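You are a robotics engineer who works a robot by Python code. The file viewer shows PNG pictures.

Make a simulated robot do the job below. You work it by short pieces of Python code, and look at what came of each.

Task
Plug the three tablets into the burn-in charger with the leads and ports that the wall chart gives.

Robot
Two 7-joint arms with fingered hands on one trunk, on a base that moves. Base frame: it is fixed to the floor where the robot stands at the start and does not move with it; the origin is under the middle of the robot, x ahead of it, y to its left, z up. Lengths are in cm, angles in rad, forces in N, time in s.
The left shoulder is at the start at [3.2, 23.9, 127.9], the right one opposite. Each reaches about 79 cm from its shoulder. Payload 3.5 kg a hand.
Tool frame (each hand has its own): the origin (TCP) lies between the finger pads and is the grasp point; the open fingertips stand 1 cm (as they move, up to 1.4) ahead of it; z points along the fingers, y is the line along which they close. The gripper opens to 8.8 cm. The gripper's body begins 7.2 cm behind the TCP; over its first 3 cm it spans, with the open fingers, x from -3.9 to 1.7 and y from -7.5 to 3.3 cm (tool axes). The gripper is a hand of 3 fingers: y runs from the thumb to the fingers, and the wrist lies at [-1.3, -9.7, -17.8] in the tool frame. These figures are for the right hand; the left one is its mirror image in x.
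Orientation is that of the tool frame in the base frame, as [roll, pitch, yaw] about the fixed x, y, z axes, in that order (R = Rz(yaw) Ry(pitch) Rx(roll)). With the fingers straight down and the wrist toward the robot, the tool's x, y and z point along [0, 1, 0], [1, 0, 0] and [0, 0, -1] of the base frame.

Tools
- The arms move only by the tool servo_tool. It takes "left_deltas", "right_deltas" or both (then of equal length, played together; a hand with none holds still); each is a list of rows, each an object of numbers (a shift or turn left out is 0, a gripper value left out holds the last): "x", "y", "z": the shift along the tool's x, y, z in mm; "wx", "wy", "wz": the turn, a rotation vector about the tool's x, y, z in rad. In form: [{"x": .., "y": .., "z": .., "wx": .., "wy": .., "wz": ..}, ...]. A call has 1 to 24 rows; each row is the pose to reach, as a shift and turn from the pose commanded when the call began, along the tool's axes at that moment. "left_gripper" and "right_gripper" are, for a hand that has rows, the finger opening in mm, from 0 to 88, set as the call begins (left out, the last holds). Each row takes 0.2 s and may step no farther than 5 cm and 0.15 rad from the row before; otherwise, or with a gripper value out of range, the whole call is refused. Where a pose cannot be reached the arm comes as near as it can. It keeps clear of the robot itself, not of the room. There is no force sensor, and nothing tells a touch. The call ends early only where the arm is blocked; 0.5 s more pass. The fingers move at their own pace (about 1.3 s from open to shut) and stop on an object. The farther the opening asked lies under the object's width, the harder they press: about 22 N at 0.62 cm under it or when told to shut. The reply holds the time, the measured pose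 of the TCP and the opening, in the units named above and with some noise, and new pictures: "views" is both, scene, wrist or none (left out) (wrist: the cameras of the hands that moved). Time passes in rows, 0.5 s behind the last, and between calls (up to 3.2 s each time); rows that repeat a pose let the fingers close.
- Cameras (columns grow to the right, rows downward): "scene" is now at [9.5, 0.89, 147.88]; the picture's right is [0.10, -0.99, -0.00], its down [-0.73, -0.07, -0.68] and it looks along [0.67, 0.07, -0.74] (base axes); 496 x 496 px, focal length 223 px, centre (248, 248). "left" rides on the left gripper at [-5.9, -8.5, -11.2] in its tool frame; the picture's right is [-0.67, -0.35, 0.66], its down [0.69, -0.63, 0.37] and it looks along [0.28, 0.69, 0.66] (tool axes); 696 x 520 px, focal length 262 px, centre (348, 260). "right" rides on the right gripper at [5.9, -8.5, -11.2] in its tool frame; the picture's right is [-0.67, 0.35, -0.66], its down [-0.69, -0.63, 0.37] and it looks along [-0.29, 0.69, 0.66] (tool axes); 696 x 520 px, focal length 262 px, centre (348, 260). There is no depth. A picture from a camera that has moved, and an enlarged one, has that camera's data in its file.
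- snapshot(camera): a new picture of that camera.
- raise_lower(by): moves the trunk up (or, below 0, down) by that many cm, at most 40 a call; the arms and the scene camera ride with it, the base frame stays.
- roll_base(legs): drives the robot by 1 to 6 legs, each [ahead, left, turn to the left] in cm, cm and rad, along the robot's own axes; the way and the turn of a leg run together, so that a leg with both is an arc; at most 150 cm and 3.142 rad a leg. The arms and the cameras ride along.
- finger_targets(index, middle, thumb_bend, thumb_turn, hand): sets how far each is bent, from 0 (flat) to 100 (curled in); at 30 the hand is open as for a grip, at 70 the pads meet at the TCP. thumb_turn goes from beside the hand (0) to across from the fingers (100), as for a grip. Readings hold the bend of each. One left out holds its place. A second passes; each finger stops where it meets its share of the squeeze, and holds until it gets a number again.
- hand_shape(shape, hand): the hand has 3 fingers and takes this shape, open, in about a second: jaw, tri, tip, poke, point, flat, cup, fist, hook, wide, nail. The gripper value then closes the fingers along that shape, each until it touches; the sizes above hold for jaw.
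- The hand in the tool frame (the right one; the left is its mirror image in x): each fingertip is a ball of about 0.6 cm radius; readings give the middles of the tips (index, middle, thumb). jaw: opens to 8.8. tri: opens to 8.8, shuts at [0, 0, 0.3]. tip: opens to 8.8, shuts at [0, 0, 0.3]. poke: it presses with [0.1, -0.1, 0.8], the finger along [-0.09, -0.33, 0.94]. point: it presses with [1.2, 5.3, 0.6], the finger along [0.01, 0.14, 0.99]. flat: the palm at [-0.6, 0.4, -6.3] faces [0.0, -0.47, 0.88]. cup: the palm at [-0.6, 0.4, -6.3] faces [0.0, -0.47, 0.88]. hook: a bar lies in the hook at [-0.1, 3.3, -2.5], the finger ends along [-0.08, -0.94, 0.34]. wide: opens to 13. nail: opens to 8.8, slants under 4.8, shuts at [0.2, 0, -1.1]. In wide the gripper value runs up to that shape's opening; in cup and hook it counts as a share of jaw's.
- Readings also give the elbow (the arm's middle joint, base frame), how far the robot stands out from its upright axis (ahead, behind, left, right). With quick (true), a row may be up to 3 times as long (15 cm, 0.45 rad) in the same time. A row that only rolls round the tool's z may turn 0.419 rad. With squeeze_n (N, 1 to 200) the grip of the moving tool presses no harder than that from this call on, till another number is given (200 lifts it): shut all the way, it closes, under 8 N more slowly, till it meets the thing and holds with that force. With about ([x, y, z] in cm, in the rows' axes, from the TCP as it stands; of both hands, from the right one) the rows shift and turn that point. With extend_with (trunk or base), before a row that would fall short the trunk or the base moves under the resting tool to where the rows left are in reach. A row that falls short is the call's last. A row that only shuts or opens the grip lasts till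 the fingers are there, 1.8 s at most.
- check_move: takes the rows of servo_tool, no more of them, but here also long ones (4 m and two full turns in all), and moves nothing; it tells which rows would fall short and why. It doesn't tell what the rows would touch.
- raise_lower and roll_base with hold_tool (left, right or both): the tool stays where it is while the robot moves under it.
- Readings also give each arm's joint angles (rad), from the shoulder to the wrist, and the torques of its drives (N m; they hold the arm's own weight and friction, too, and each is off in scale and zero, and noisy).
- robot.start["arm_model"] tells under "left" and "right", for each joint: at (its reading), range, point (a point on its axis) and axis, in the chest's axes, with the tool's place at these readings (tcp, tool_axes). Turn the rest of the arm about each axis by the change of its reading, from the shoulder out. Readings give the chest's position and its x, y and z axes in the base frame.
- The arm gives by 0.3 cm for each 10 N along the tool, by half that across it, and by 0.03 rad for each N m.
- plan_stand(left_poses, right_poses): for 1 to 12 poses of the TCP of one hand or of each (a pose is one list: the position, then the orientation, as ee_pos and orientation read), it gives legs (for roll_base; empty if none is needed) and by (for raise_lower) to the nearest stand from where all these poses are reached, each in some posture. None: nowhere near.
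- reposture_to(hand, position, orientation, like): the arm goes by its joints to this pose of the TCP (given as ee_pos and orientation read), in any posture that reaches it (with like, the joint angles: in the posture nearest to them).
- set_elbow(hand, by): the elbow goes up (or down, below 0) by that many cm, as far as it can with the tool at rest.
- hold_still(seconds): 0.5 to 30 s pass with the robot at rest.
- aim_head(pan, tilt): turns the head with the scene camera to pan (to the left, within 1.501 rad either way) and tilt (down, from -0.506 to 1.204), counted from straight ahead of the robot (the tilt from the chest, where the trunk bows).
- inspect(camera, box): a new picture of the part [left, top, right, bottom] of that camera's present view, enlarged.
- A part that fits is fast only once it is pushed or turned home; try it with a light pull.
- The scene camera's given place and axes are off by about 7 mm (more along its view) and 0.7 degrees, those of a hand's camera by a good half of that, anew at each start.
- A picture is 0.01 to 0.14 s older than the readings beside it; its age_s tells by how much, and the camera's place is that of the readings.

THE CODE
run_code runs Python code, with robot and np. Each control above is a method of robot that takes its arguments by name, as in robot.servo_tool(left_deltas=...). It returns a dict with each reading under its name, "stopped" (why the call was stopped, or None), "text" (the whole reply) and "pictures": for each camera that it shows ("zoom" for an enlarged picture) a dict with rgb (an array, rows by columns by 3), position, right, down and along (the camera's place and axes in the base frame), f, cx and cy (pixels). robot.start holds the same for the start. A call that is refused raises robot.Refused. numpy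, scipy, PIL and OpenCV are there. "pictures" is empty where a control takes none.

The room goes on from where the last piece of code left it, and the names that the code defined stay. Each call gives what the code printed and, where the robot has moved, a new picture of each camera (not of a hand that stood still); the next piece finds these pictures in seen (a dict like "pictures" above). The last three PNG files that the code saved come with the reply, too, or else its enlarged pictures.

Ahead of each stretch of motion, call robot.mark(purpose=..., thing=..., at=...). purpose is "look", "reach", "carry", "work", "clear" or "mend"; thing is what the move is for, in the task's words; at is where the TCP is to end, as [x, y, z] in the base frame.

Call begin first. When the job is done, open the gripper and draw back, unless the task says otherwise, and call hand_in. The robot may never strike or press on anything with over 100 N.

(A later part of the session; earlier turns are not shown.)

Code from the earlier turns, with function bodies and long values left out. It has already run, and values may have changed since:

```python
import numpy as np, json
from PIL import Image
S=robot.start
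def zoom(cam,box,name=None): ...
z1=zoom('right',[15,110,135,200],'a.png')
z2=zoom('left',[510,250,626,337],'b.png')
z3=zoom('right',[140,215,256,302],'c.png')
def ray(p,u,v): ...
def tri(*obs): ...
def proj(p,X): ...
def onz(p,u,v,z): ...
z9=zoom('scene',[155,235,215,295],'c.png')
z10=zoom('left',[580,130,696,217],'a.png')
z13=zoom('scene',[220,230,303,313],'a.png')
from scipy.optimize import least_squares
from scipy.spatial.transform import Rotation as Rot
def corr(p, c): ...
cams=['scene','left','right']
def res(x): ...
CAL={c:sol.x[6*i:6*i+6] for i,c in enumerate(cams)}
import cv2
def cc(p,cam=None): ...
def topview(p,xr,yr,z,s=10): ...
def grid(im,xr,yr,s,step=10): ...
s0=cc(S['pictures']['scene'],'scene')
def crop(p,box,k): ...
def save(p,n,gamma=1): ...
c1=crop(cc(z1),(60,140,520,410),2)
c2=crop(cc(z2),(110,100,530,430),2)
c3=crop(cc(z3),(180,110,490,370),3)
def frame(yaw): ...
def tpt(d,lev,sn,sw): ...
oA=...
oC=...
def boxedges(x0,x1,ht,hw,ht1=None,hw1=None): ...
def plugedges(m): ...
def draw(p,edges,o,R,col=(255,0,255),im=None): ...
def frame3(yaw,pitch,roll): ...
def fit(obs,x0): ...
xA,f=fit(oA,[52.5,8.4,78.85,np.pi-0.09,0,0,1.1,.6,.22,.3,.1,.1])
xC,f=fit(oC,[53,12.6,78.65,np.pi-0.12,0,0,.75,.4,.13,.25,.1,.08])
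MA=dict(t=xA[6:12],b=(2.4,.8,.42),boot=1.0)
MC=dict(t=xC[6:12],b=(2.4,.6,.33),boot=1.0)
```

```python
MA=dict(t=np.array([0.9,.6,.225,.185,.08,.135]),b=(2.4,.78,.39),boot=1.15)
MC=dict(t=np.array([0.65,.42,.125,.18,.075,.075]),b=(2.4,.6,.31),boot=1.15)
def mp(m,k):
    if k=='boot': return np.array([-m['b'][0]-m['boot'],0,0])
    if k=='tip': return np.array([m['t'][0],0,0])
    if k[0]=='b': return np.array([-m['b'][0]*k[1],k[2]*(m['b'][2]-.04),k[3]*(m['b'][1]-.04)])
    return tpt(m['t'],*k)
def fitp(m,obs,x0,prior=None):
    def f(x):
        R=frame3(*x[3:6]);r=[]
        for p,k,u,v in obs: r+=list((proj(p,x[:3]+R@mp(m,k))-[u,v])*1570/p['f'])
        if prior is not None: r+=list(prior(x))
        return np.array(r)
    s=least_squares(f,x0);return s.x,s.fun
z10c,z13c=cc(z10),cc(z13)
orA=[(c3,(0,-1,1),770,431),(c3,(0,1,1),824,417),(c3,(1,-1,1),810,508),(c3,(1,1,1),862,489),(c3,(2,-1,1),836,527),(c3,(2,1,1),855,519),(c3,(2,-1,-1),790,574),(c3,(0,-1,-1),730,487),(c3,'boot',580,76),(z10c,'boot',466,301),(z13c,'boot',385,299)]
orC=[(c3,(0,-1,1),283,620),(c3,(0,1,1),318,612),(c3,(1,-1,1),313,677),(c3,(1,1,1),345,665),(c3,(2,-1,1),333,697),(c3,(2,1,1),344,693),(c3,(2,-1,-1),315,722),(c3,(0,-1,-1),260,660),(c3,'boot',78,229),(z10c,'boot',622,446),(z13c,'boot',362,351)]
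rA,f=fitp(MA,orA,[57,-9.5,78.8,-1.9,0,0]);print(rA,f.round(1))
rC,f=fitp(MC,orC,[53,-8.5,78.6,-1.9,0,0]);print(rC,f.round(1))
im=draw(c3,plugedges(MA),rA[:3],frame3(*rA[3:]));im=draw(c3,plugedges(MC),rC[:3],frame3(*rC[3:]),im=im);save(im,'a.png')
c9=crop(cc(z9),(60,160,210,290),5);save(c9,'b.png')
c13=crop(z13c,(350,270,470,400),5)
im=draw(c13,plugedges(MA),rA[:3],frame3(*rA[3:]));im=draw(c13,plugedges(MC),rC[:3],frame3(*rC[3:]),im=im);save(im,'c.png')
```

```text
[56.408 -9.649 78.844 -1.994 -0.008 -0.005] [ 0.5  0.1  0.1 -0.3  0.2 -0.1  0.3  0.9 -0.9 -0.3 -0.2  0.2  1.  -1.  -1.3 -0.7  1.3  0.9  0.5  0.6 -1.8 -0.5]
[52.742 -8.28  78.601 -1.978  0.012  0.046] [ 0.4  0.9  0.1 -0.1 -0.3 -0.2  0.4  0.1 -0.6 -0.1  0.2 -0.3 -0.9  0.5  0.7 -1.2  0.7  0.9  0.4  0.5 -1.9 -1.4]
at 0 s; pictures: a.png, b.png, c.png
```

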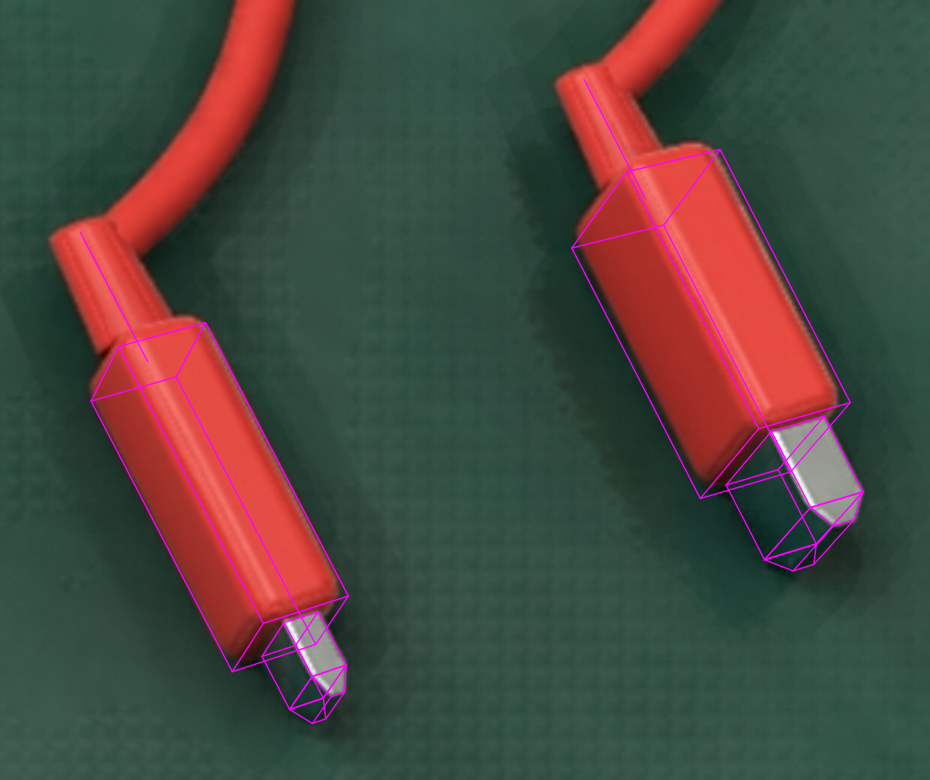

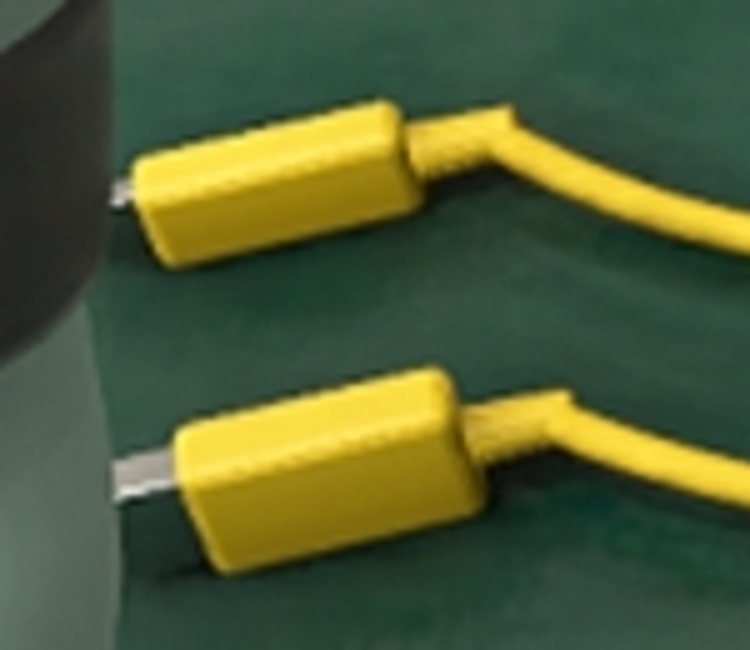

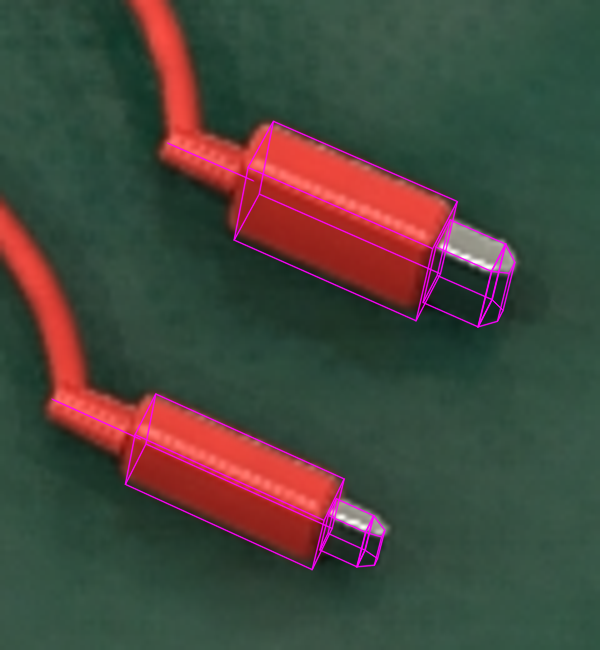

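```python
AM=S['arm_model']
def rv(v): return Rot.from_rotvec(v).as_matrix()
def rodr(a,t):
    K=np.array([[0,-a[2],a[1]],[a[2],0,-a[0]],[-a[1],a[0],0]]);return np.eye(3)+np.sin(t)*K+(1-np.cos(t))*K@K
KM={}
for h in ('left','right'):
    m=AM[h];ax=np.array(m['axis']);ax/=np.linalg.norm(ax,axis=1)[:,None]
    KM[h]=dict(at=np.array(m['at']),rng=np.array(m['range']),pt=np.array(m['point']),ax=ax,tcp=np.array(m['tcp']),R=Rot.from_matrix(np.array(m['tool_axes']).T).as_matrix())
def fk(h,q,full=False):
    m=KM[h];R=np.eye(3);t=np.zeros(3);pts=[];axs=[]
    for i in range(7):
        pts.append(R@m['pt'][i]+t);axs.append(R@m['ax'][i])
        Ri=rodr(m['ax'][i],q[i]-m['at'][i]);t=t+R@(m['pt'][i]-Ri@m['pt'][i]);R=R@Ri
    p=R@m['tcp']+t
    return (p,R@m['R'],np.array(pts),np.array(axs)) if full else (p,R@m['R'])
def ik(h,p,R,q0,it=60):
    q=np.array(q0,float);lo,hi=KM[h]['rng'].T
    for k in range(it):
        pp,RR,pts,axs=fk(h,q,True)
        e=np.r_[(p-pp)/30,Rot.from_matrix(R@RR.T).as_rotvec()]
        if np.abs(e).max()<3e-4: break
        J=np.r_[np.cross(axs,pp-pts).T/30,axs.T]
        free=np.ones(7,bool)
        for _ in range(3):
            Jf=J*free;dq=Jf.T@np.linalg.solve(Jf@Jf.T+2e-3*np.eye(6),e)
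            bad=((q<=lo+.021)&(dq<0))|((q>=hi-.021)&(dq>0))
            if not (bad&free).any(): break
            free&=~bad
        dq*=min(1,.4/max(np.abs(dq).max(),1e-9));q=np.clip(q+dq,lo+.02,hi-.02)
    return q,np.abs(e).max()
def ori(o): return Rot.from_euler('xyz',o).as_matrix()
def eul(R): return Rot.from_matrix(R).as_euler('xyz')
SG={'right':1,'left':-1}
def toolR(h,a,d,al):
    # a: plug axis to tip; d: way the fingers point at al=0 ; tip on the camera side
    a=np.array(a,float);d=np.array(d,float)
    z=d*np.cos(al)+a*np.sin(al);x=SG[h]*(a*np.cos(al)-d*np.sin(al));return np.c_[x,np.cross(z,x),z]
def pickR(h,yaw,al): return toolR(h,[np.cos(yaw),np.sin(yaw),0],[0,0,-1],al)
def insR(h,al): return toolR(h,[1,0,0],[0,SG[h],0],al)
al=np.radians(12)
def pose(p,R): return list(map(float,np.r_[p,eul(R)]))
T={'yC':([64,39.8,79.2],1.8),'yA':([60.7,38.8,79.3],1.8),'rC':([53.2,-7.2,79.2],-1.98),'rA':([56.9,-8.6,79.3],-1.99),'wC':([54,12.5,79.2],2.97),'wA':([53.6,8.4,79.3],2.97)}
G={'yC':[78.4,25.3,82.75],'rC':[78.4,45.8,82.75],'wC':[78.4,4.8,82.75],'wA':[76.4,-17.1,82.73],'yA':[76.4,-25.9,82.73],'rA':[76.4,-30.3,82.73]}
for k in T:
    for h in ('left','right'):
        ps=[pose(T[k][0],pickR(h,T[k][1],al)),pose(G[k],insR(h,al))]
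        r=robot.plan_stand(**{h+'_poses':ps});print(k,h,r['text'][:200])
```

```text
yC left legs: [[15.0, 7.5, 0.0]]
by: -30.0
yC right legs: [[22.5, 22.5, 0.0]]
by: -20.0
yA left legs: [[22.5, -7.5, 0.0]]
by: -30.0
yA right legs: [[15.0, 7.5, 0.0], [0.0, 0.0, 0.262]]
by: -30.0
rC left legs: [[22.5, 15.0, 0.0], [0.0, 0.0, -0.262]]
by: -20.0
rC right legs: [[30.0, 22.5, 0.0]]
by: -20.0
rA left legs: [[15.0, -15.0, 0.0], [0.0, 0.0, -0.262]]
by: -20.0
rA right legs: [[15.0, -7.5, 0.0]]
by: -30.0
wC left legs: [[15.0, 0.0, 0.0]]
by: -30.0
wC right legs: [[15.0, 0.0, 0.0]]
by: -30.0
wA left legs: [[15.0, -7.5, 0.0]]
by: -30.0
wA right legs: [[15.0, 0.0, 0.0]]
by: -30.0
at 0 s; pictures: scene
```

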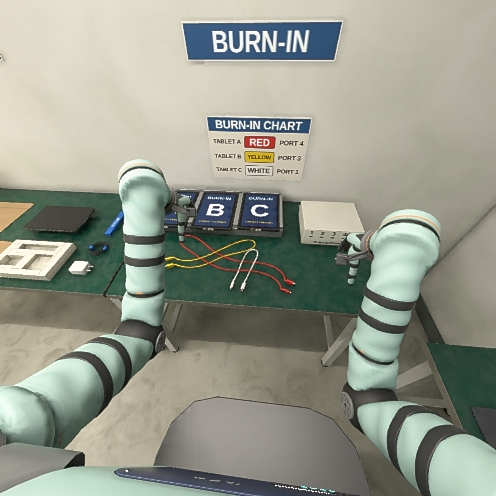

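```python
from scipy.spatial.transform import Slerp
CH0=np.array(S['chest position']);CA0=np.array(S['chest axes']).T
def tochest(p,R,ch): return ch[1].T@(np.array(p)-ch[0]), ch[1].T@R
def chest(bx,by,z,th=0): 
    Rz=rv([0,0,th]);return (np.array([bx,by,z])+Rz@[-1.4,0,0],Rz@CA0)
def cost(h,q):
    lo,hi=KM[h]['rng'].T;return np.minimum(q-lo,hi-q).min()
rng=np.random.default_rng(0)
def allik(h,p,R,ch,n=24):
    pc,Rc=tochest(p,R,ch);lo,hi=KM[h]['rng'].T;out=[]
    for i in range(n):
        q,e=ik(h,pc,Rc,KM[h]['at'] if i==0 else rng.uniform(lo,hi)*0.8,40)
        if e<1e-3:
            pts=fk(h,q,True)[2]@ch[1].T+ch[0];out.append((q,pts))
    return out
import time;t0=time.time()
ch=chest(17,10,108)
for k,h in (('wA','right'),('wC','left'),('rA','right'),('rC','left')):
    for nm,p,R in (('pick',T[k][0],pickR(h,T[k][1],al)),('ins',G[k],insR(h,al))):
        o=allik(h,p,R,ch,14);print(k,h,nm,len(o))
        for q,pts in sorted(o,key=lambda a:-cost(h,a[0]))[:5]: print('   ',q.round(2),'elbow',pts[3].round(0),'wrist',pts[5].round(0))
print(time.time()-t0)
```

```text
wA right pick 5
    [ 0.69  0.5  -0.7   1.85  1.75 -1.63  0.22] elbow [ 41. -24.  88.] wrist [57. -2. 96.]
    [ 0.91  0.7  -1.01  1.86 -2.05  1.26  2.6 ] elbow [ 44. -28.  95.] wrist [57. -2. 96.]
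    [ 0.95  0.72 -1.06  1.86 -2.    1.2   2.62] elbow [ 45. -28.  96.] wrist [57. -2. 96.]
    [ 0.42 -0.21 -0.08  1.83  1.75 -2.71  0.41] elbow [33. -7. 82.] wrist [57. -2. 96.]
    [ 1.9   0.62 -2.28  1.86 -2.76 -0.25 -1.52] elbow [ 50. -18. 119.] wrist [57. -2. 96.]
wA right ins 11
    [ 0.84  0.5   0.25  0.73  1.87 -2.07  2.28] elbow [ 44. -25.  93.] wrist [ 71. -34.  92.]
    [ 0.96  0.29  0.9   0.74  1.38 -2.38  2.3 ] elbow [ 46. -20.  94.] wrist [ 71. -34.  92.]
    [ 1.    0.26  1.03  0.74  1.26 -2.42  2.28] elbow [ 47. -19.  94.] wrist [ 71. -34.  92.]
    [ 1.18  0.21  1.55  0.74  0.7  -2.44  2.08] elbow [ 49. -17.  97.] wrist [ 71. -34.  92.]
    [ 1.39  0.27  2.17  0.74 -0.11 -2.21  1.71] elbow [ 50. -17. 102.] wrist [ 71. -34.  92.]
wC left pick 9
    [ 0.69  0.34 -0.55  1.68  1.99 -2.05  0.01] elbow [41. 40. 87.] wrist [61. 21. 96.]
    [ 1.72  0.68 -2.03  1.69 -0.6   0.66  1.76] elbow [ 50.  41. 115.] wrist [61. 21. 96.]
    [ 0.73  0.4  -0.62  1.68 -2.4   1.94  1.85] elbow [42. 41. 88.] wrist [61. 21. 96.]
    [ 0.72  0.4  -0.62  1.68 -2.41  1.95  1.85] elbow [42. 41. 88.] wrist [61. 21. 96.]
    [ 0.64  0.25 -0.46  1.67 -2.7   2.2   1.66] elbow [40. 38. 85.] wrist [61. 21. 96.]
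wC left ins 11
    [ 1.27  0.41 -1.34  0.83 -1.03  0.84 -1.44] elbow [ 50.  37. 101.] wrist [73. 22. 92.]
    [ 1.24  0.4  -1.25  0.83 -1.15  0.87 -1.41] elbow [ 50.  37. 100.] wrist [73. 22. 92.]
    [ 1.2   0.38 -1.15  0.82 -1.28  0.92 -1.39] elbow [50. 36. 99.] wrist [73. 22. 92.]
    [ 1.49  0.4  -1.9   0.83 -0.19  0.72 -1.76] elbow [ 51.  35. 106.] wrist [73. 22. 92.]
    [ 0.99  0.14 -0.35  0.81 -2.24  1.34 -1.48] elbow [47. 32. 93.] wrist [73. 22. 92.]
rA right pick 8
    [ 1.2   0.78 -1.29  1.4  -1.93  2.16  0.59] elbow [ 47. -27. 103.] wrist [68. -8. 96.]
    [ 1.08  0.73 -1.08  1.4  -2.2   2.37  0.49] elbow [ 47. -27.  99.] wrist [68. -8. 96.]
    [ 1.06  0.72 -1.06  1.4   2.73 -2.4  -0.84] elbow [ 46. -27.  99.] wrist [68. -8. 96.]
    [ 1.89 -0.35  2.5   1.39  0.44  2.06 -0.78] elbow [ 46.   5. 110.] wrist [68. -8. 96.]
    [ 1.88 -0.36  2.49  1.39  0.44  2.08 -0.79] elbow [ 46.   5. 110.] wrist [68. -8. 96.]
rA right ins 0
rC left pick 12
    [ 1.33  0.18 -1.45  1.71  1.02 -1.43  2.02] elbow [ 50.  29. 100.] wrist [46.  1. 96.]
    [ 2.01  0.06 -2.03  1.7  -2.55  0.81 -1.04] elbow [ 48.  21. 117.] wrist [46.  1. 96.]
    [ 2.2  -0.06 -2.18  1.69  0.9  -0.61  2.76] elbow [ 45.  17. 121.] wrist [46.  1. 96.]
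    [ 0.57 -0.2  -0.82  1.69  0.61 -1.83  1.32] elbow [35. 24. 84.] wrist [46.  1. 96.]
    [ 0.51 -0.25 -0.78  1.68  0.54 -1.83  1.23] elbow [33. 23. 83.] wrist [46.  1. 96.]
rC left ins 0
3.25888991355896
at 0 s; pictures: none, as the robot has not moved
```

```python
def tool(r,h): return np.array(r[h+'_ee_pos'],float),ori(r[h+'_orientation'])
def circ(im,p,X,rad,col=(255,0,255)):
    uv=proj(p,X)-.5;z=(np.array(X)-p['position'])@p['along']
    # outline of a sphere
    d=np.array(X)-p['position'];D=np.linalg.norm(d);d=d/D;e1=np.cross(d,[0.3,0.2,1]);e1/=np.linalg.norm(e1);e2=np.cross(d,e1)
    pts=np.array([proj(p,X+rad*(np.cos(t)*e1+np.sin(t)*e2))-.5 for t in np.linspace(0,2*np.pi,40)])
    cv2.polylines(im,[(pts*16).astype(np.int32)],True,col,1,cv2.LINE_AA,4);cv2.drawMarker(im,tuple(np.round(uv).astype(int).tolist()),col,cv2.MARKER_CROSS,6)
def tips(im,p,r,h):
    o,R=tool(r,h)
    for t in r[h+'_fingertips']: circ(im,p,o+R@np.array(t),0.6)
    return im
ims=[]
for h,boxes in (('right',([320,210,436,297],[240,340,356,427])),('left',([260,210,376,297],[340,340,456,427]))):
    row=[]
    for b in boxes:
        p=zoom(h,b);im=(255*(p['rgb']/255.)**0.6).astype('u1');row.append(tips(np.ascontiguousarray(im),p,S,h))
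    ims.append(np.hstack(row))
save(ims[0],'a.png');save(ims[1],'b.png')
zoom('scene',[100,300,400,496],'c.png')
r0=cc(S['pictures']['right'],'right')
print(onz(r0,50,475,0),onz(r0,200,398,0),onz(r0,203,470,0))
for z in (0,20,40,60,80): print(z,onz(s0,200,400,z),onz(s0,310,408,z),onz(s0,155,465,z),onz(s0,368,485,z))
```

```text
[ 20.784 -18.52    0.   ] [ 52.04  -38.377   0.   ] [ 35.772 -54.222   0.   ]
0 [28.396 31.777  0.   ] [ 30.696 -28.379   0.   ] [ 0.914 46.836  0.   ] [  4.339 -51.982   0.   ]
20 [25.886 27.655 20.   ] [ 27.875 -24.359  20.   ] [ 2.125 40.675 20.   ] [  5.086 -44.766  20.   ]
40 [23.377 23.532 40.   ] [ 25.054 -20.338  40.   ] [ 3.335 34.513 40.   ] [  5.833 -37.55   40.   ]
60 [20.867 19.409 60.   ] [ 22.233 -16.317  60.   ] [ 4.546 28.352 60.   ] [  6.58  -30.334  60.   ]
80 [18.357 15.286 80.   ] [ 19.411 -12.296  80.   ] [ 5.756 22.191 80.   ] [  7.326 -23.118  80.   ]
at 0 s; pictures: a.png, b.png, c.png
```

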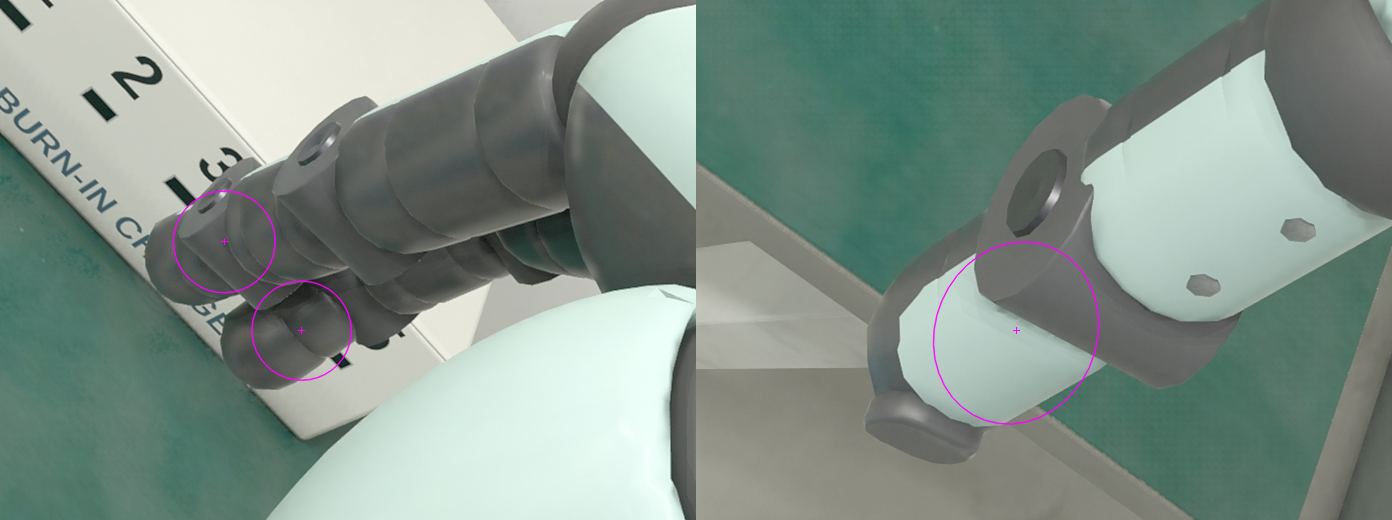

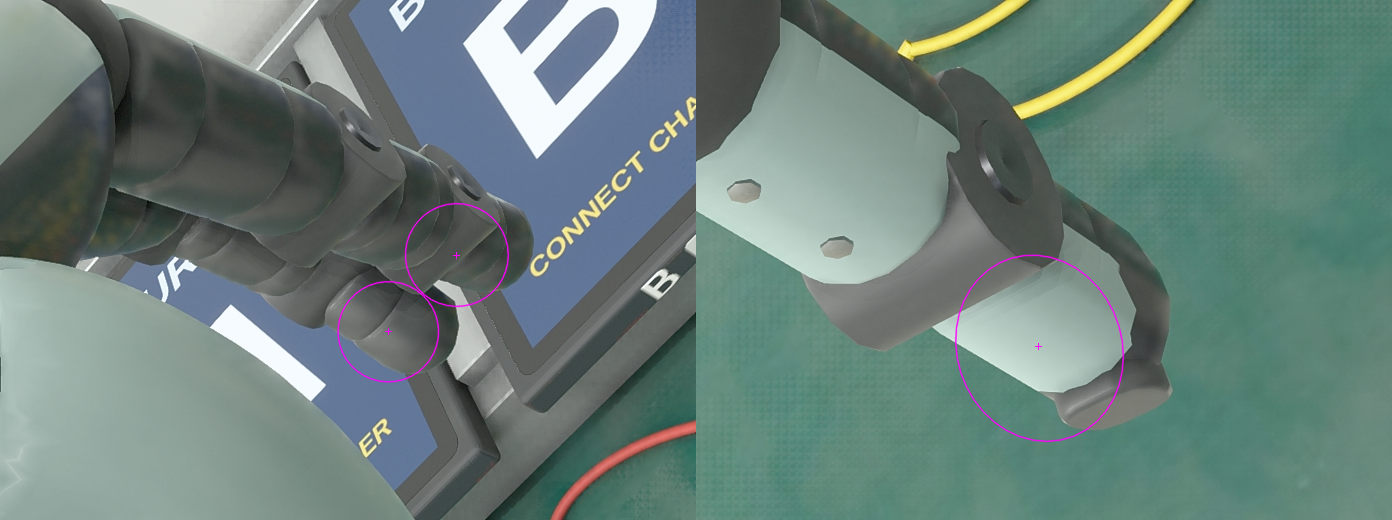

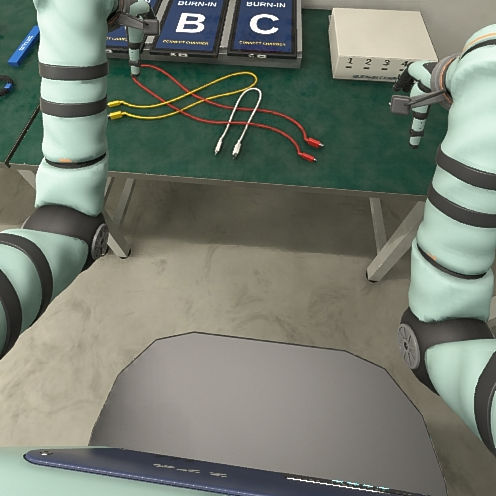

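```python
def family(h,p,R,ch,seedq):
    # the self-motion curve in the wrist branch of seedq
    pc,Rc=tochest(p,R,ch);lo,hi=KM[h]['rng'].T;out=[]
    for q3 in (-2.0,-1.5,-1.0,-0.5,0,0.5):
        q0=np.array(seedq,float);q0[2]=q3;q0[0]=0.8-0.4*q3;q0[1]=0.5
        q,e=ik(h,pc,Rc,q0,40)
        if e<1e-3 and q[5]<0:
            pts=fk(h,q,True)[2]@ch[1].T+ch[0];out.append((cost(h,q),q,pts))
    return out
seeds={('yC','right',0):[1,.3,-1,1.2,1,-1.5,1],('yA','right',0):[1,.3,-1,1.2,1,-1.5,1],('rC','left',0):[1,.3,-1,1.6,1,-1.5,1.8],('wC','left',0):[1,.3,-1,1.6,2,-1.6,.2],('wA','right',0):[1,.3,-1,1.6,2,-1.6,.2],('rA','right',0):[1,.5,-1,1.4,2.6,-2.3,-.8]}
def best(k,h,w,ch):
    if w==0: o=family(h,T[k][0],pickR(h,T[k][1],al),ch,seeds[(k,h,0)])
    else: o=family(h,G[k],insR(h,al),ch,[1,.4,0,1,2,-1.8,2.3])
    o=[a for a in o if a[2][3][2]>88 or a[2][3][0]<36]
    return max(o,key=lambda a:a[0]) if o else None
t0=time.time()
for z in (102,110):
  for by in (-5,3,11,19,27):
    ch=chest(19,by,z);s='z%d by%3d '%(z,by)
    for k,h in (('yC','right'),('rC','left'),('wC','left'),('wA','right'),('yA','right'),('rA','right')):
        for w in (0,1):
            b=best(k,h,w,ch);s+=' %s%s:%s'%(k,'pi'[w],'%.2f'%b[0] if b else '----')
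    print(s)
print(time.time()-t0)
```

```text
z102 by -5  yCp:---- yCi:---- rCp:0.23 rCi:---- wCp:0.46 wCi:0.52 wAp:0.82 wAi:0.50 yAp:---- yAi:0.48 rAp:0.09 rAi:0.57
z102 by  3  yCp:---- yCi:0.31 rCp:0.45 rCi:---- wCp:0.60 wCi:0.55 wAp:0.63 wAi:0.49 yAp:---- yAi:0.52 rAp:0.04 rAi:0.60
z102 by 11  yCp:0.16 yCi:0.45 rCp:0.61 rCi:0.36 wCp:0.68 wCi:0.47 wAp:0.49 wAi:0.52 yAp:0.24 yAi:0.52 rAp:---- rAi:----
z102 by 19  yCp:0.48 yCi:0.47 rCp:0.35 rCi:0.56 wCp:0.82 wCi:0.45 wAp:0.43 wAi:0.59 yAp:0.53 yAi:---- rAp:---- rAi:----
z102 by 27  yCp:0.75 yCi:0.55 rCp:0.04 rCi:0.52 wCp:0.66 wCi:0.32 wAp:0.47 wAi:---- yAp:0.72 yAi:---- rAp:---- rAi:----
z110 by -5  yCp:---- yCi:---- rCp:0.37 rCi:---- wCp:0.66 wCi:0.73 wAp:0.76 wAi:0.70 yAp:---- yAi:0.73 rAp:0.32 rAi:0.72
z110 by  3  yCp:---- yCi:---- rCp:0.56 rCi:---- wCp:0.71 wCi:0.64 wAp:0.73 wAi:0.72 yAp:---- yAi:0.74 rAp:0.26 rAi:0.47
z110 by 11  yCp:0.03 yCi:0.52 rCp:0.53 rCi:---- wCp:0.79 wCi:0.69 wAp:0.60 wAi:0.77 yAp:0.14 yAi:---- rAp:0.22 rAi:----
z110 by 19  yCp:0.40 yCi:0.69 rCp:0.27 rCi:0.62 wCp:0.84 wCi:0.53 wAp:0.55 wAi:---- yAp:0.45 yAi:---- rAp:0.19 rAi:----
z110 by 27  yCp:0.67 yCi:0.64 rCp:---- rCi:0.76 wCp:0.63 wCi:---- wAp:0.57 wAi:---- yAp:0.71 yAi:---- rAp:0.18 rAi:----
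12.08846378326416
at 0 s; pictures: none, as the robot has not moved
```

```python
for i in range(4):
    r=robot.snapshot(camera='right');p=r['pictures']['right']
    print([k for k in r if k not in('pictures',)],r['text'][:100],p['position'],p['along'])
print(r)
```

```text
['stopped', 'text', 'taken'] taken [ 35.8  -11.87 118.45] [ 0.694 -0.287 -0.661]
['stopped', 'text', 'taken'] taken [ 35.8  -11.87 118.45] [ 0.694 -0.287 -0.661]
['stopped', 'text', 'taken'] taken [ 35.8  -11.87 118.45] [ 0.694 -0.287 -0.661]
['stopped', 'text', 'taken'] taken [ 35.8  -11.87 118.45] [ 0.694 -0.287 -0.661]
{'stopped': None, 'text': 'taken', 'taken': '', 'pictures': {'right': {'position': array([ 35.8 , -11.87, 118.45]), 'right': array([ 0.348, -0.669,  0.656]), 'down': array([-0.631, -0.685, -0.364]), 'along': array([ 0.694, -0.287, -0.661]), 'f': 262.4, 'cx': 348.0, 'cy': 260.0, 'age_s': 0.034, 'rgb': array([[[ 61,  91,  73],
        [ 60,  91,  74],
        [ 61,  92,  77],
        ...,
        [209, 213, 200],
        [210, 213, 200],
        [210, 213, 200]],

       [[ 55,  81,  49],
        [ 57,  85,  61],
        [ 61,  90,  72],
        ...,
        [210, 212, 200],
        [209, 211, 199],
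        [211, 212, 200]],

       [[110, 125,  59],
        [ 67,  85,  39],
        [ 57,  80,  52],
        ...,
        [210, 211, 199],
        [210, 212, 199],
        [209, 212, 199]],

       ...,

       [[ 68,  75,  93],
        [ 70,  77,  95],
        [ 72,  78,  96],
        ...,
        [ 74,  76,  70],
        [ 74,  77,  71],
        [ 72,  76,  71]],

       [[ 65,  73,  90],
        [ 68,  75,  93],
        [ 70,  76,  94],
        ...,
        [ 74,  76,  71],
        [ 74,  77,  71],
        [ 73,  76,  71]],

       [[ 65,  73,  91],
        [ 67,  74,  92],
        [ 69,  77,  94],
        ...,
        [ 74,  76,  72],
        [ 74,  76,  71],
        [ 74,  75,  70]]], shape=(520, 696, 3), dtype=uint8)}}}
at 0 s; pictures: none, as the robot has not moved
```

```python
import scipy.sparse as sp
from scipy.ndimage import gaussian_filter
LM={}
EX,EY,EZ=np.eye(3)
def addlm(n,X,kind,hw,hh):
    e1,e2=(-EY,-EX) if kind=='top' else (-EY,-EZ)   # patch columns, rows
    LM[n]=dict(X=np.array(X,float),e1=e1,e2=e2,n=EZ if kind=='top' else -EX,hw=hw,hh=hh,ref=None,q=0)
for t,y in (('C',4.83),('B',25.3),('A',45.8)):
    addlm(t+'port',[79.73,y-.05,82.75],'front',1.3,.55)
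    addlm(t+'let',[79.73,y+2.2,82.75],'front',.8,.55)
    addlm(t+'bl',[81.25,y+7.5,83.45],'top',.9,.9);addlm(t+'br',[81.25,y-7.5,83.45],'top',.9,.9)
    addlm(t+'t1',[84.2,y+3.3,83.45],'top',2,.9);addlm(t+'t2',[84.2,y-3.3,83.45],'top',2,.9)
    addlm(t+'u1',[101.3,y+2.7,83.45],'top',2.3,1.9);addlm(t+'u2',[101.3,y-2.7,83.45],'top',2.3,1.9)
for i in range(4):
    addlm('p%d'%(i+1),[77.68,-17.08-4.39*i,82.72],'front',1.1,.7)
    addlm('d%d'%(i+1),[77.68,-17.08-4.39*i,84.8],'front',1.2,1.2)
addlm('ct1',[77.7,-20.3,79.6],'front',2,.9);addlm('ct2',[77.7,-26,79.6],'front',2,.9)
def ortho(p,L,X,hw,hh,s):
    a=(np.arange(int(round(2*hw*s))+1)-round(2*hw*s)/2)/s;b=(np.arange(int(round(2*hh*s))+1)-round(2*hh*s)/2)/s
    D=X+a[None,:,None]*L['e1']+b[:,None,None]*L['e2']-p['position']
    zz=D@p['along'];u=p['cx']+p['f']*(D@p['right'])/zz-.5;v=p['cy']+p['f']*(D@p['down'])/zz-.5
    g=p['rgb'].astype('f4')@np.array([.35,.5,.15],'f4')
    k=np.hypot(u[0,1]-u[0,0],v[0,1]-v[0,0])
    if k>1.3: g=gaussian_filter(g,.4*k)
    return cv2.remap(g,u.astype('f4'),v.astype('f4'),cv2.INTER_CUBIC,borderMode=cv2.BORDER_REPLICATE)
SIZE={'scene':(496,496,83,83),'left':(696,520,116,87),'right':(696,520,116,87)}
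def zoomat(cam,uv,k=1):
    W,H,w,h=SIZE[cam];w=min(W,int(w*k));h=min(H,int(h*k))
    l=int(np.clip(round(uv[0]-w/2),0,W-w));t=int(np.clip(round(uv[1]-h/2),0,H-h))
    p=zoom(cam,[l,t,l+w,t+h]);p['cam']=cam;return p
VIEWS=[];STAND=[0]
def vc(v,p=None):
    # calibrated camera of view v (p: a picture taken in it)
    p=v['p'] if p is None else p
    q=corr(p,CAL[v['cam']]+v['d']);return q
def grab(cam,tag=''):
    p=robot.snapshot(camera=cam)['pictures'][cam];p['cam']=cam
    v=dict(cam=cam,p=p,d=np.zeros(6),obs={},z={},tag=tag,stand=STAND[0]);VIEWS.append(v)
    pc=vc(v);W,H,w,h=SIZE[cam];zs=[]
    for n,L in LM.items():
        d=L['X']-pc['position'];D=np.linalg.norm(d)
        if d@pc['along']<5 or -(d@L['n'])/D<0.17: continue
        cs=np.array([proj(pc,L['X']+a*(L['hw']+.5)*L['e1']+b*(L['hh']+.5)*L['e2']) for a in(-1,1) for b in(-1,1)])
        lo,hi=cs.min(0),cs.max(0)
        if (lo<0).any() or hi[0]>W or hi[1]>H: continue
        z=None
        for zz in zs:
            k=zz['f']/p['f'];l=p['cx']-zz['cx']/k;t=p['cy']-zz['cy']/k
            if lo[0]>=l and lo[1]>=t and hi[0]<=l+W/k and hi[1]<=t+H/k: z=zz;break
        if z is None:
            z=zoomat(cam,(lo+hi)/2,max(1,(hi-lo)[0]/w*1.05,(hi-lo)[1]/h*1.05));zs.append(z)
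        v['z'][n]=z
    return v
SC=30
def setref(n,v):
    L=LM[n];L['ref']=ortho(vc(v,v['z'][n]),L,L['X'],L['hw'],L['hh'],SC)
def match(v,m=0.9,thr=0.86):
    v['obs']={}
    for n,z in v['z'].items():
        L=LM[n]
        if L['ref'] is None: continue
        pc=vc(v,z);M=round(m*SC)/SC;im=ortho(pc,L,L['X'],L['hw']+M,L['hh']+M,SC)
        c=cv2.matchTemplate(gaussian_filter(im,1.2),gaussian_filter(L['ref'],1.2),cv2.TM_CCOEFF_NORMED)
        i,j=np.unravel_index(c.argmax(),c.shape)
        if c[i,j]<thr or min(i,j)==0 or i==c.shape[0]-1 or j==c.shape[1]-1: continue
        di=.5*(c[i-1,j]-c[i+1,j])/(c[i-1,j]-2*c[i,j]+c[i+1,j]);dj=.5*(c[i,j-1]-c[i,j+1])/(c[i,j-1]-2*c[i,j]+c[i,j+1])
        X=L['X']+(j+dj-(c.shape[1]-1)/2)/SC*L['e1']+(i+di-(c.shape[0]-1)/2)/SC*L['e2']
        uv=proj(pc,X);v['obs'][n]=(uv-[z['cx'],z['cy']])/z['f']
    return len(v['obs'])
v0={c:grab(c,'start') for c in cams}
for c in cams: print(c,list(v0[c]['z']))
def sheet(v,ns,m=.5):
    ims=[cv2.resize(ortho(vc(v,v['z'][n]),LM[n],LM[n]['X'],LM[n]['hw']+m,LM[n]['hh']+m,SC),(150,100)) if n in v['z'] else np.zeros((100,150),'f4') for n in ns]
    ims=[np.ascontiguousarray(i.clip(0,255).astype('u1')) for i in ims]
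    for i,n in zip(ims,ns): cv2.putText(i,n,(2,12),0,.4,255,1)
    while len(ims)%8: ims.append(np.zeros((100,150),'u1'))
    return np.vstack([np.hstack(ims[i:i+8]) for i in range(0,len(ims),8)])
for c,n in zip(cams,'abc'): save(sheet(v0[c],list(LM)),n+'.png')
```

```text
scene ['Cport', 'Clet', 'Cbl', 'Cbr', 'Ct1', 'Ct2', 'Cu1', 'Cu2', 'Bport', 'Blet', 'Bbl', 'Bbr', 'Bt1', 'Bt2', 'Bu1', 'Bu2', 'Aport', 'Alet', 'Abl', 'Abr', 'At1', 'At2', 'Au1', 'Au2', 'p1', 'd1', 'p2', 'd2', 'p3', 'd3', 'p4', 'd4', 'ct1', 'ct2']
left ['Cport', 'Clet', 'Cbl', 'Cbr', 'Ct1', 'Ct2', 'Cu1', 'Cu2', 'Bport', 'Blet', 'Bbl', 'Bbr', 'Bt1', 'Bt2', 'Bu1', 'Bu2', 'Aport', 'Alet', 'Abl', 'Abr', 'At1', 'At2', 'Au1', 'Au2', 'p1', 'd1', 'p2', 'ct1']
right ['Cport', 'Clet', 'Cbl', 'Cbr', 'Ct1', 'Ct2', 'Cu1', 'Cu2', 'Bbr', 'Bt2', 'Bu2', 'p1', 'd1', 'p2', 'd2', 'p3', 'd3', 'p4', 'd4', 'ct1', 'ct2']
at 0 s; pictures: a.png, b.png, c.png
```

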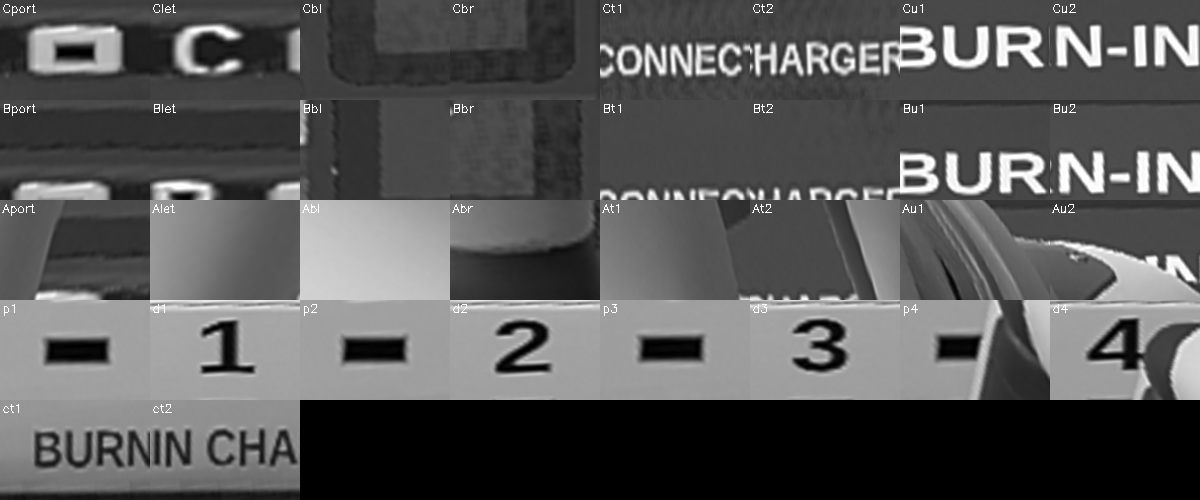

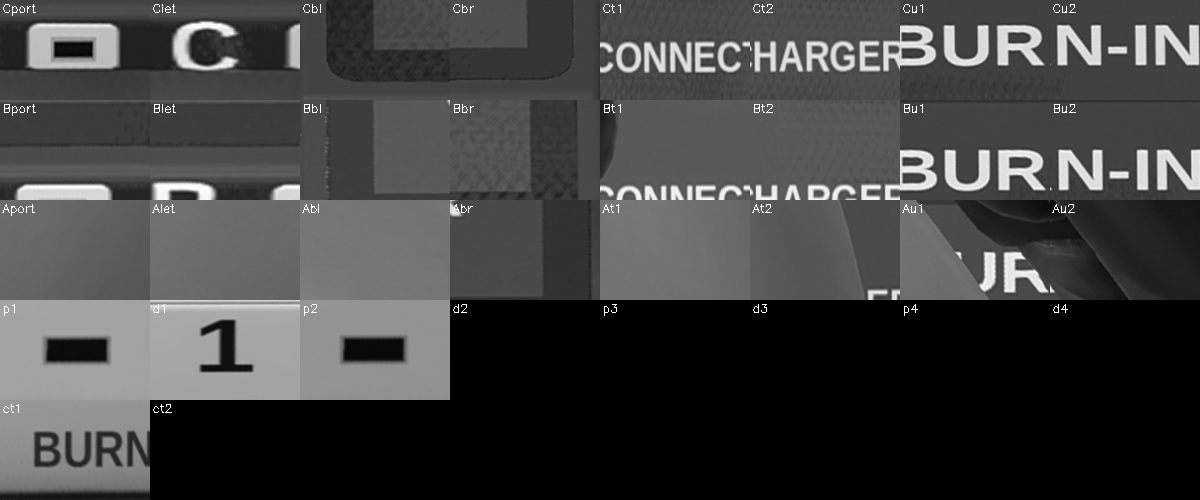

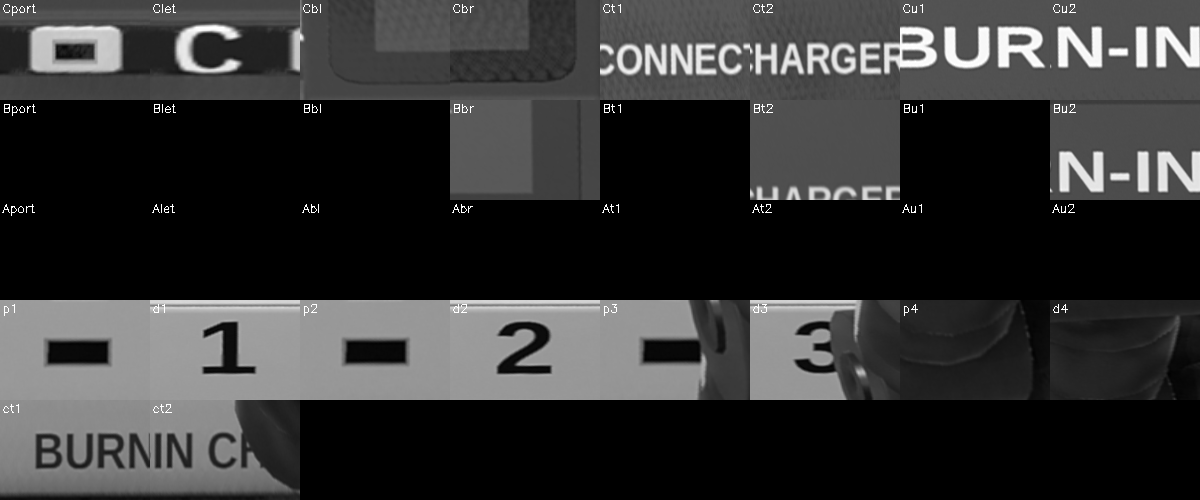

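```python
for n in LM:
    if n[0] in 'AB': LM[n]['X'][0]-=1.2
for n in ('Cport','Ct1','Ct2','Cu1','Cu2','Cbl','Cbr','p1','d1'): setref(n,v0['left'])
for n in ('Clet','d2','ct1'): setref(n,v0['right'])
for n in ('d3','ct2'): setref(n,v0['scene'])
for t in 'AB':
    for k in ('port','t1','t2','u1','u2','bl','br'): LM[t+k]['ref']=LM['C'+k]['ref']
for n in ('p2','p3','p4'): LM[n]['ref']=LM['p1']['ref']
VIEWS.clear();v0={c:grab(c,'start') for c in cams}
setref('Blet',v0['left'])
for c in cams: print(c,match(v0[c]),list(v0[c]['obs']))
X00={n:L['X'].copy() for n,L in LM.items()}
STO={0:np.zeros(3)}
def ba(verbose=True):
    vs=[v for v in VIEWS if v['obs']];ns=sorted({n for v in vs for n in v['obs']});ix={n:i for i,n in enumerate(ns)}
    sts=sorted({v['stand'] for v in vs});nV=len(vs)
    oS=18+6*nV;oX=oS+3*len(sts)
    x0=np.r_[np.concatenate([CAL[c] for c in cams]),np.concatenate([v.get('e',np.zeros(6)) for v in vs]),np.concatenate([STO.get(s,np.zeros(3)) for s in sts]),np.concatenate([LM[n]['X'] for n in ns])]
    pre=[(np.array([v['p']['right'],v['p']['down'],v['p']['along']]).T,np.array(v['p']['position']),np.array([ix[n] for n in v['obs']]),np.array(list(v['obs'].values())),cams.index(v['cam']),sts.index(v['stand'])) for v in vs]
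    def dd(x,i):
        B,o,ii,ob,c,s=pre[i];so=x[oS+3*s:oS+3*s+3]
        w=np.array([0,0,so[2]]);t=np.r_[so[:2],0]+np.cross(w,o-[70,10,0])
        return x[18+6*i:24+6*i]+np.r_[B.T@t,B.T@w]
    def f(x):
        X=x[oX:].reshape(-1,3);r=[]
        for i,(B,o,ii,ob,c,s) in enumerate(pre):
            k=x[6*c:6*c+6]+dd(x,i);D=(X[ii]-o-B@k[:3])@(B@rv(k[3:]));dist=np.linalg.norm(D,axis=1)
            sg=np.hypot(0.0004,0.012/dist)[:,None]*(np.linalg.norm(D,axis=1)/D[:,2])[:,None]
            e=((D[:,:2]/D[:,2:]-ob)/sg).ravel();r.append(np.sign(e)*np.sqrt(8*(np.sqrt(1+e*e/4)-1)))
        for j,c in enumerate(cams):
            s=1 if c=='scene' else .55;r.append(x[6*j:6*j+6]/(np.array([.4,.4,.7,.008,.008,.008])*s))
        r.append((x[18:oS].reshape(-1,6)/np.array([.03,.03,.03,.001,.001,.001])).ravel())
        r.append((x[oS:oX].reshape(-1,3)/np.array([SSIG,SSIG,SSIG/60])).ravel())
        r.append(((X-np.array([X00[n] for n in ns]))/1.5).ravel())
        tp=[ix[n] for n in ns if LM[n]['n'][2]>.5];r.append((X[tp,2]-X[tp,2].mean())/.05)
        for grp in ([n for n in ns if n[0] in 'pd' and n[0]=='p'],[n for n in ns if n.endswith('port')]):
            if grp: g=[ix[n] for n in grp];r.append((X[g,2]-X[g,2].mean())/.03)
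        return np.concatenate(r)
    s=least_squares(f,x0,x_scale='jac',max_nfev=25);x=s.x
    for j,c in enumerate(cams): CAL[c]=x[6*j:6*j+6].copy()
    for i,v in enumerate(vs): v['e']=x[18+6*i:24+6*i].copy();v['d']=dd(x,i)
    for j,t in enumerate(sts): STO[t]=x[oS+3*j:oS+3*j+3].copy()
    for n in ns: LM[n]['X']=x[oX+3*ix[n]:oX+3*ix[n]+3].copy()
    sd=np.sqrt(np.diag(np.linalg.inv(s.jac.T@s.jac)))
    if verbose:
        print('rms',np.sqrt(np.mean(s.fun**2)).round(2),'views',nV,'stands',{k:v.round(3).tolist() for k,v in STO.items()})
        for j,c in enumerate(cams): print(c,CAL[c].round(4),'sd',sd[6*j:6*j+3].round(2))
        for n in ns:
            if n.endswith('port') or n[0]=='p': print(n,LM[n]['X'].round(2),sd[oX+3*ix[n]:oX+3*ix[n]+3].round(2))
SSIG=0.05
ba()
for n in LM:
    if n[0] in 'ABC': print(n,LM[n]['X'].round(2),end='; ')
```

```text
scene 24 ['Cport', 'Clet', 'Cbl', 'Cbr', 'Ct1', 'Ct2', 'Cu1', 'Cu2', 'Bport', 'Blet', 'Bbl', 'Bbr', 'Bt1', 'Bt2', 'Bu1', 'Bu2', 'p1', 'd1', 'p2', 'd2', 'p3', 'd3', 'ct1', 'ct2']
left 21 ['Cport', 'Clet', 'Cbl', 'Cbr', 'Ct1', 'Ct2', 'Cu1', 'Cu2', 'Bport', 'Blet', 'Bbl', 'Bbr', 'Bt1', 'Bt2', 'Bu1', 'Bu2', 'Abr', 'p1', 'd1', 'p2', 'ct1']
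right 16 ['Cport', 'Clet', 'Cbl', 'Cbr', 'Ct1', 'Ct2', 'Cu1', 'Cu2', 'Bbr', 'Bt2', 'Bu2', 'p1', 'd1', 'p2', 'd2', 'ct1']
rms 0.18 views 3 stands {0: [-0.001, 0.001, -0.0]}
scene [-0.415 -0.286  0.183  0.    -0.007  0.007] sd [0.24 0.22 0.33]
left [ 0.047  0.031 -0.296  0.003 -0.     0.001] sd [0.16 0.16 0.21]
right [ 0.013  0.057  0.236  0.001  0.002 -0.005] sd [0.16 0.16 0.22]
Bport [78.53 25.16 82.69] [0.24 0.21 0.23]
Cport [79.81  4.75 82.69] [0.23 0.17 0.23]
p1 [ 77.77 -17.13  82.69] [0.25 0.2  0.22]
p2 [ 77.8  -21.48  82.68] [0.26 0.21 0.22]
p3 [ 77.82 -25.84  82.69] [0.27 0.23 0.23]
Cport [79.81  4.75 82.69]; Clet [79.81  7.05 82.75]; Cbl [81.24 12.31 83.48]; Cbr [81.29 -2.68 83.45]; Ct1 [84.22  8.12 83.46]; Ct2 [84.23  1.52 83.46]; Cu1 [101.36   7.53  83.46]; Cu2 [101.38   2.12  83.45]; Bport [78.53 25.16 82.69]; Blet [78.63 27.5  82.64]; Bbl [79.97 32.73 83.46]; Bbr [80.01 17.72 83.46]; Bt1 [82.95 28.55 83.46]; Bt2 [82.95 21.93 83.47]; Bu1 [100.11  27.96  83.46]; Bu2 [100.11  22.54  83.46]; Aport [78.53 45.75 82.75]; Alet [78.53 48.   82.75]; Abl [80.05 53.3  83.45]; Abr [79.82 37.95 83.46]; At1 [83.   49.1  83.45]; At2 [83.   42.5  83.45]; Au1 [100.1   48.5   83.45]; Au2 [100.1   43.1   83.45];
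at 0 s; pictures: 088_zoom.png, 089_zoom.png, 090_zoom.png
```

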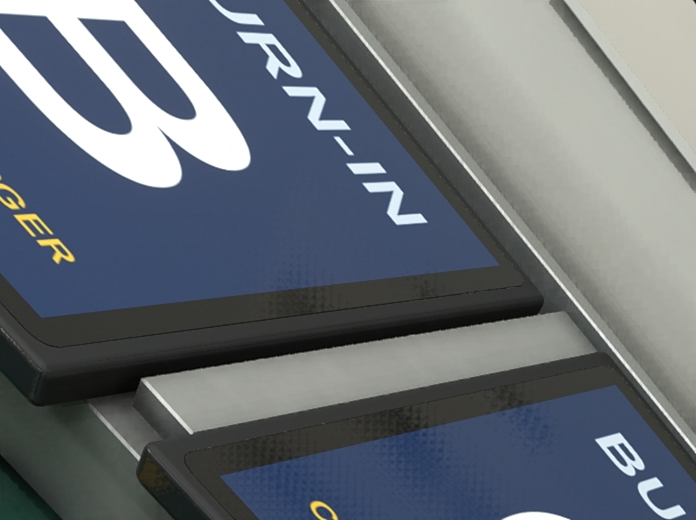

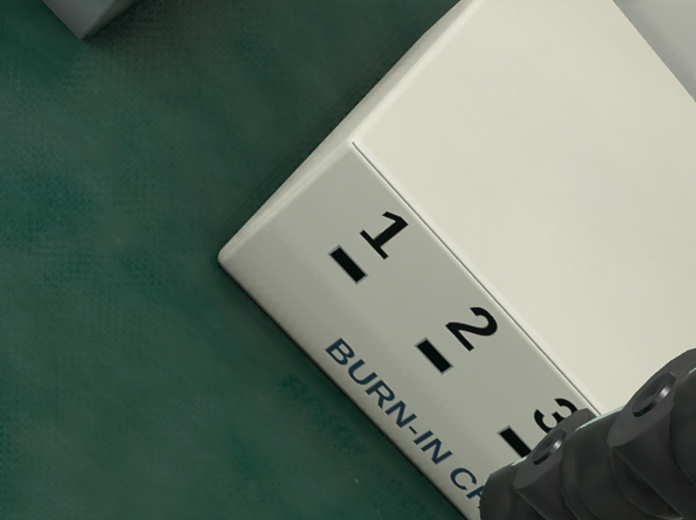

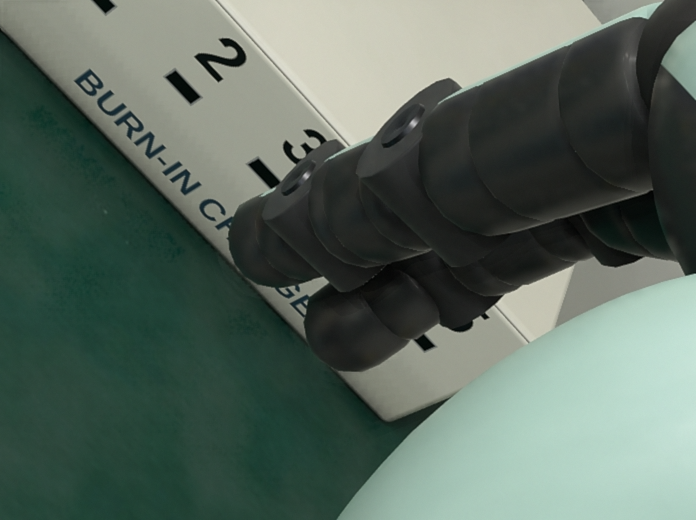

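```python
ST=dict(S)
def upd(r,show=True):
    global ST
    for k,v in r.items():
        if k not in ('pictures','text'): ST[k]=v
    if show:
        print('t',r.get('t'),'stopped',r['stopped'])
        for h in ('left','right'):
            if h+'_ee_pos' in r: print(h,r[h+'_ee_pos'],r[h+'_orientation'],'gap',r[h+'_finger_gap'],'q',r[h+'_joint angles'],'elb',r[h+'_elbow'])
    return r
robot.mark(purpose='reach',thing='yellow lead, small plug',at=[64,40,79.3])
r=upd(robot.raise_lower(by=-21));print(r['text'])
```

```text
t 3.1 stopped None
left [51.49, 22.19, 88.33] [-3.139, 0.0, 1.572] gap 8.77 q [0.806, 0.572, -0.07, 2.217, 1.609, -2.667, 1.691] elb [28.53, 36.85, 84.42]
right [44.99, -17.66, 81.26] [-3.035, -0.002, 1.572] gap 8.74 q [0.574, -0.18, 0.075, 2.349, 1.028, -2.862, 1.194] elb [19.93, -16.75, 77.12]
t: 3.1
left_ee_pos: [51.49, 22.19, 88.33]
left_orientation: [-3.139, 0.0, 1.572]
left_finger_gap: 8.77
left_shape: jaw
left_bend: [30.0, 30.0, 30.0, 97.0]
left_fingertips: [[-0.48, 4.92, 0.26], [0.84, 4.97, 0.35], [0.02, -5.0, 0.05]]
left_joint angles: [0.806, 0.572, -0.07, 2.217, 1.609, -2.667, 1.691]
left_joint torques: [9.97, 3.71, 3.15, 2.23, -0.09, 0.02, 0.07]
left_elbow: [28.53, 36.85, 84.42]
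right_ee_pos: [44.99, -17.66, 81.26]
right_orientation: [-3.035, -0.002, 1.572]
right_finger_gap: 8.74
right_shape: jaw
right_bend: [30.0, 30.0, 30.0, 97.0]
right_fingertips: [[0.52, 4.99, 0.22], [-0.98, 4.99, 0.3], [-0.02, -5.06, 0.14]]
right_joint angles: [0.574, -0.18, 0.075, 2.349, 1.028, -2.862, 1.194]
right_joint torques: [7.99, -1.09, -1.22, 2.19, -0.03, 0.23, 0.09]
right_elbow: [19.93, -16.75, 77.12]
trunk travel left (down, up): [-14.0, 31.5]
robot x, y, heading: [-0.35, 0.28, -0.001]
stands out: [57.8, 23.6, 43.7, 31.0]
chest position: [5.07, 0.04, 105.55]
chest axes: [[0.9657, -0.0001, -0.2595], [0.0, 1.0, -0.0005], [0.2595, 0.0005, 0.9657]]
head pan, tilt: [0.099, 0.798]
at 3 s; pictures: scene, right, left
```

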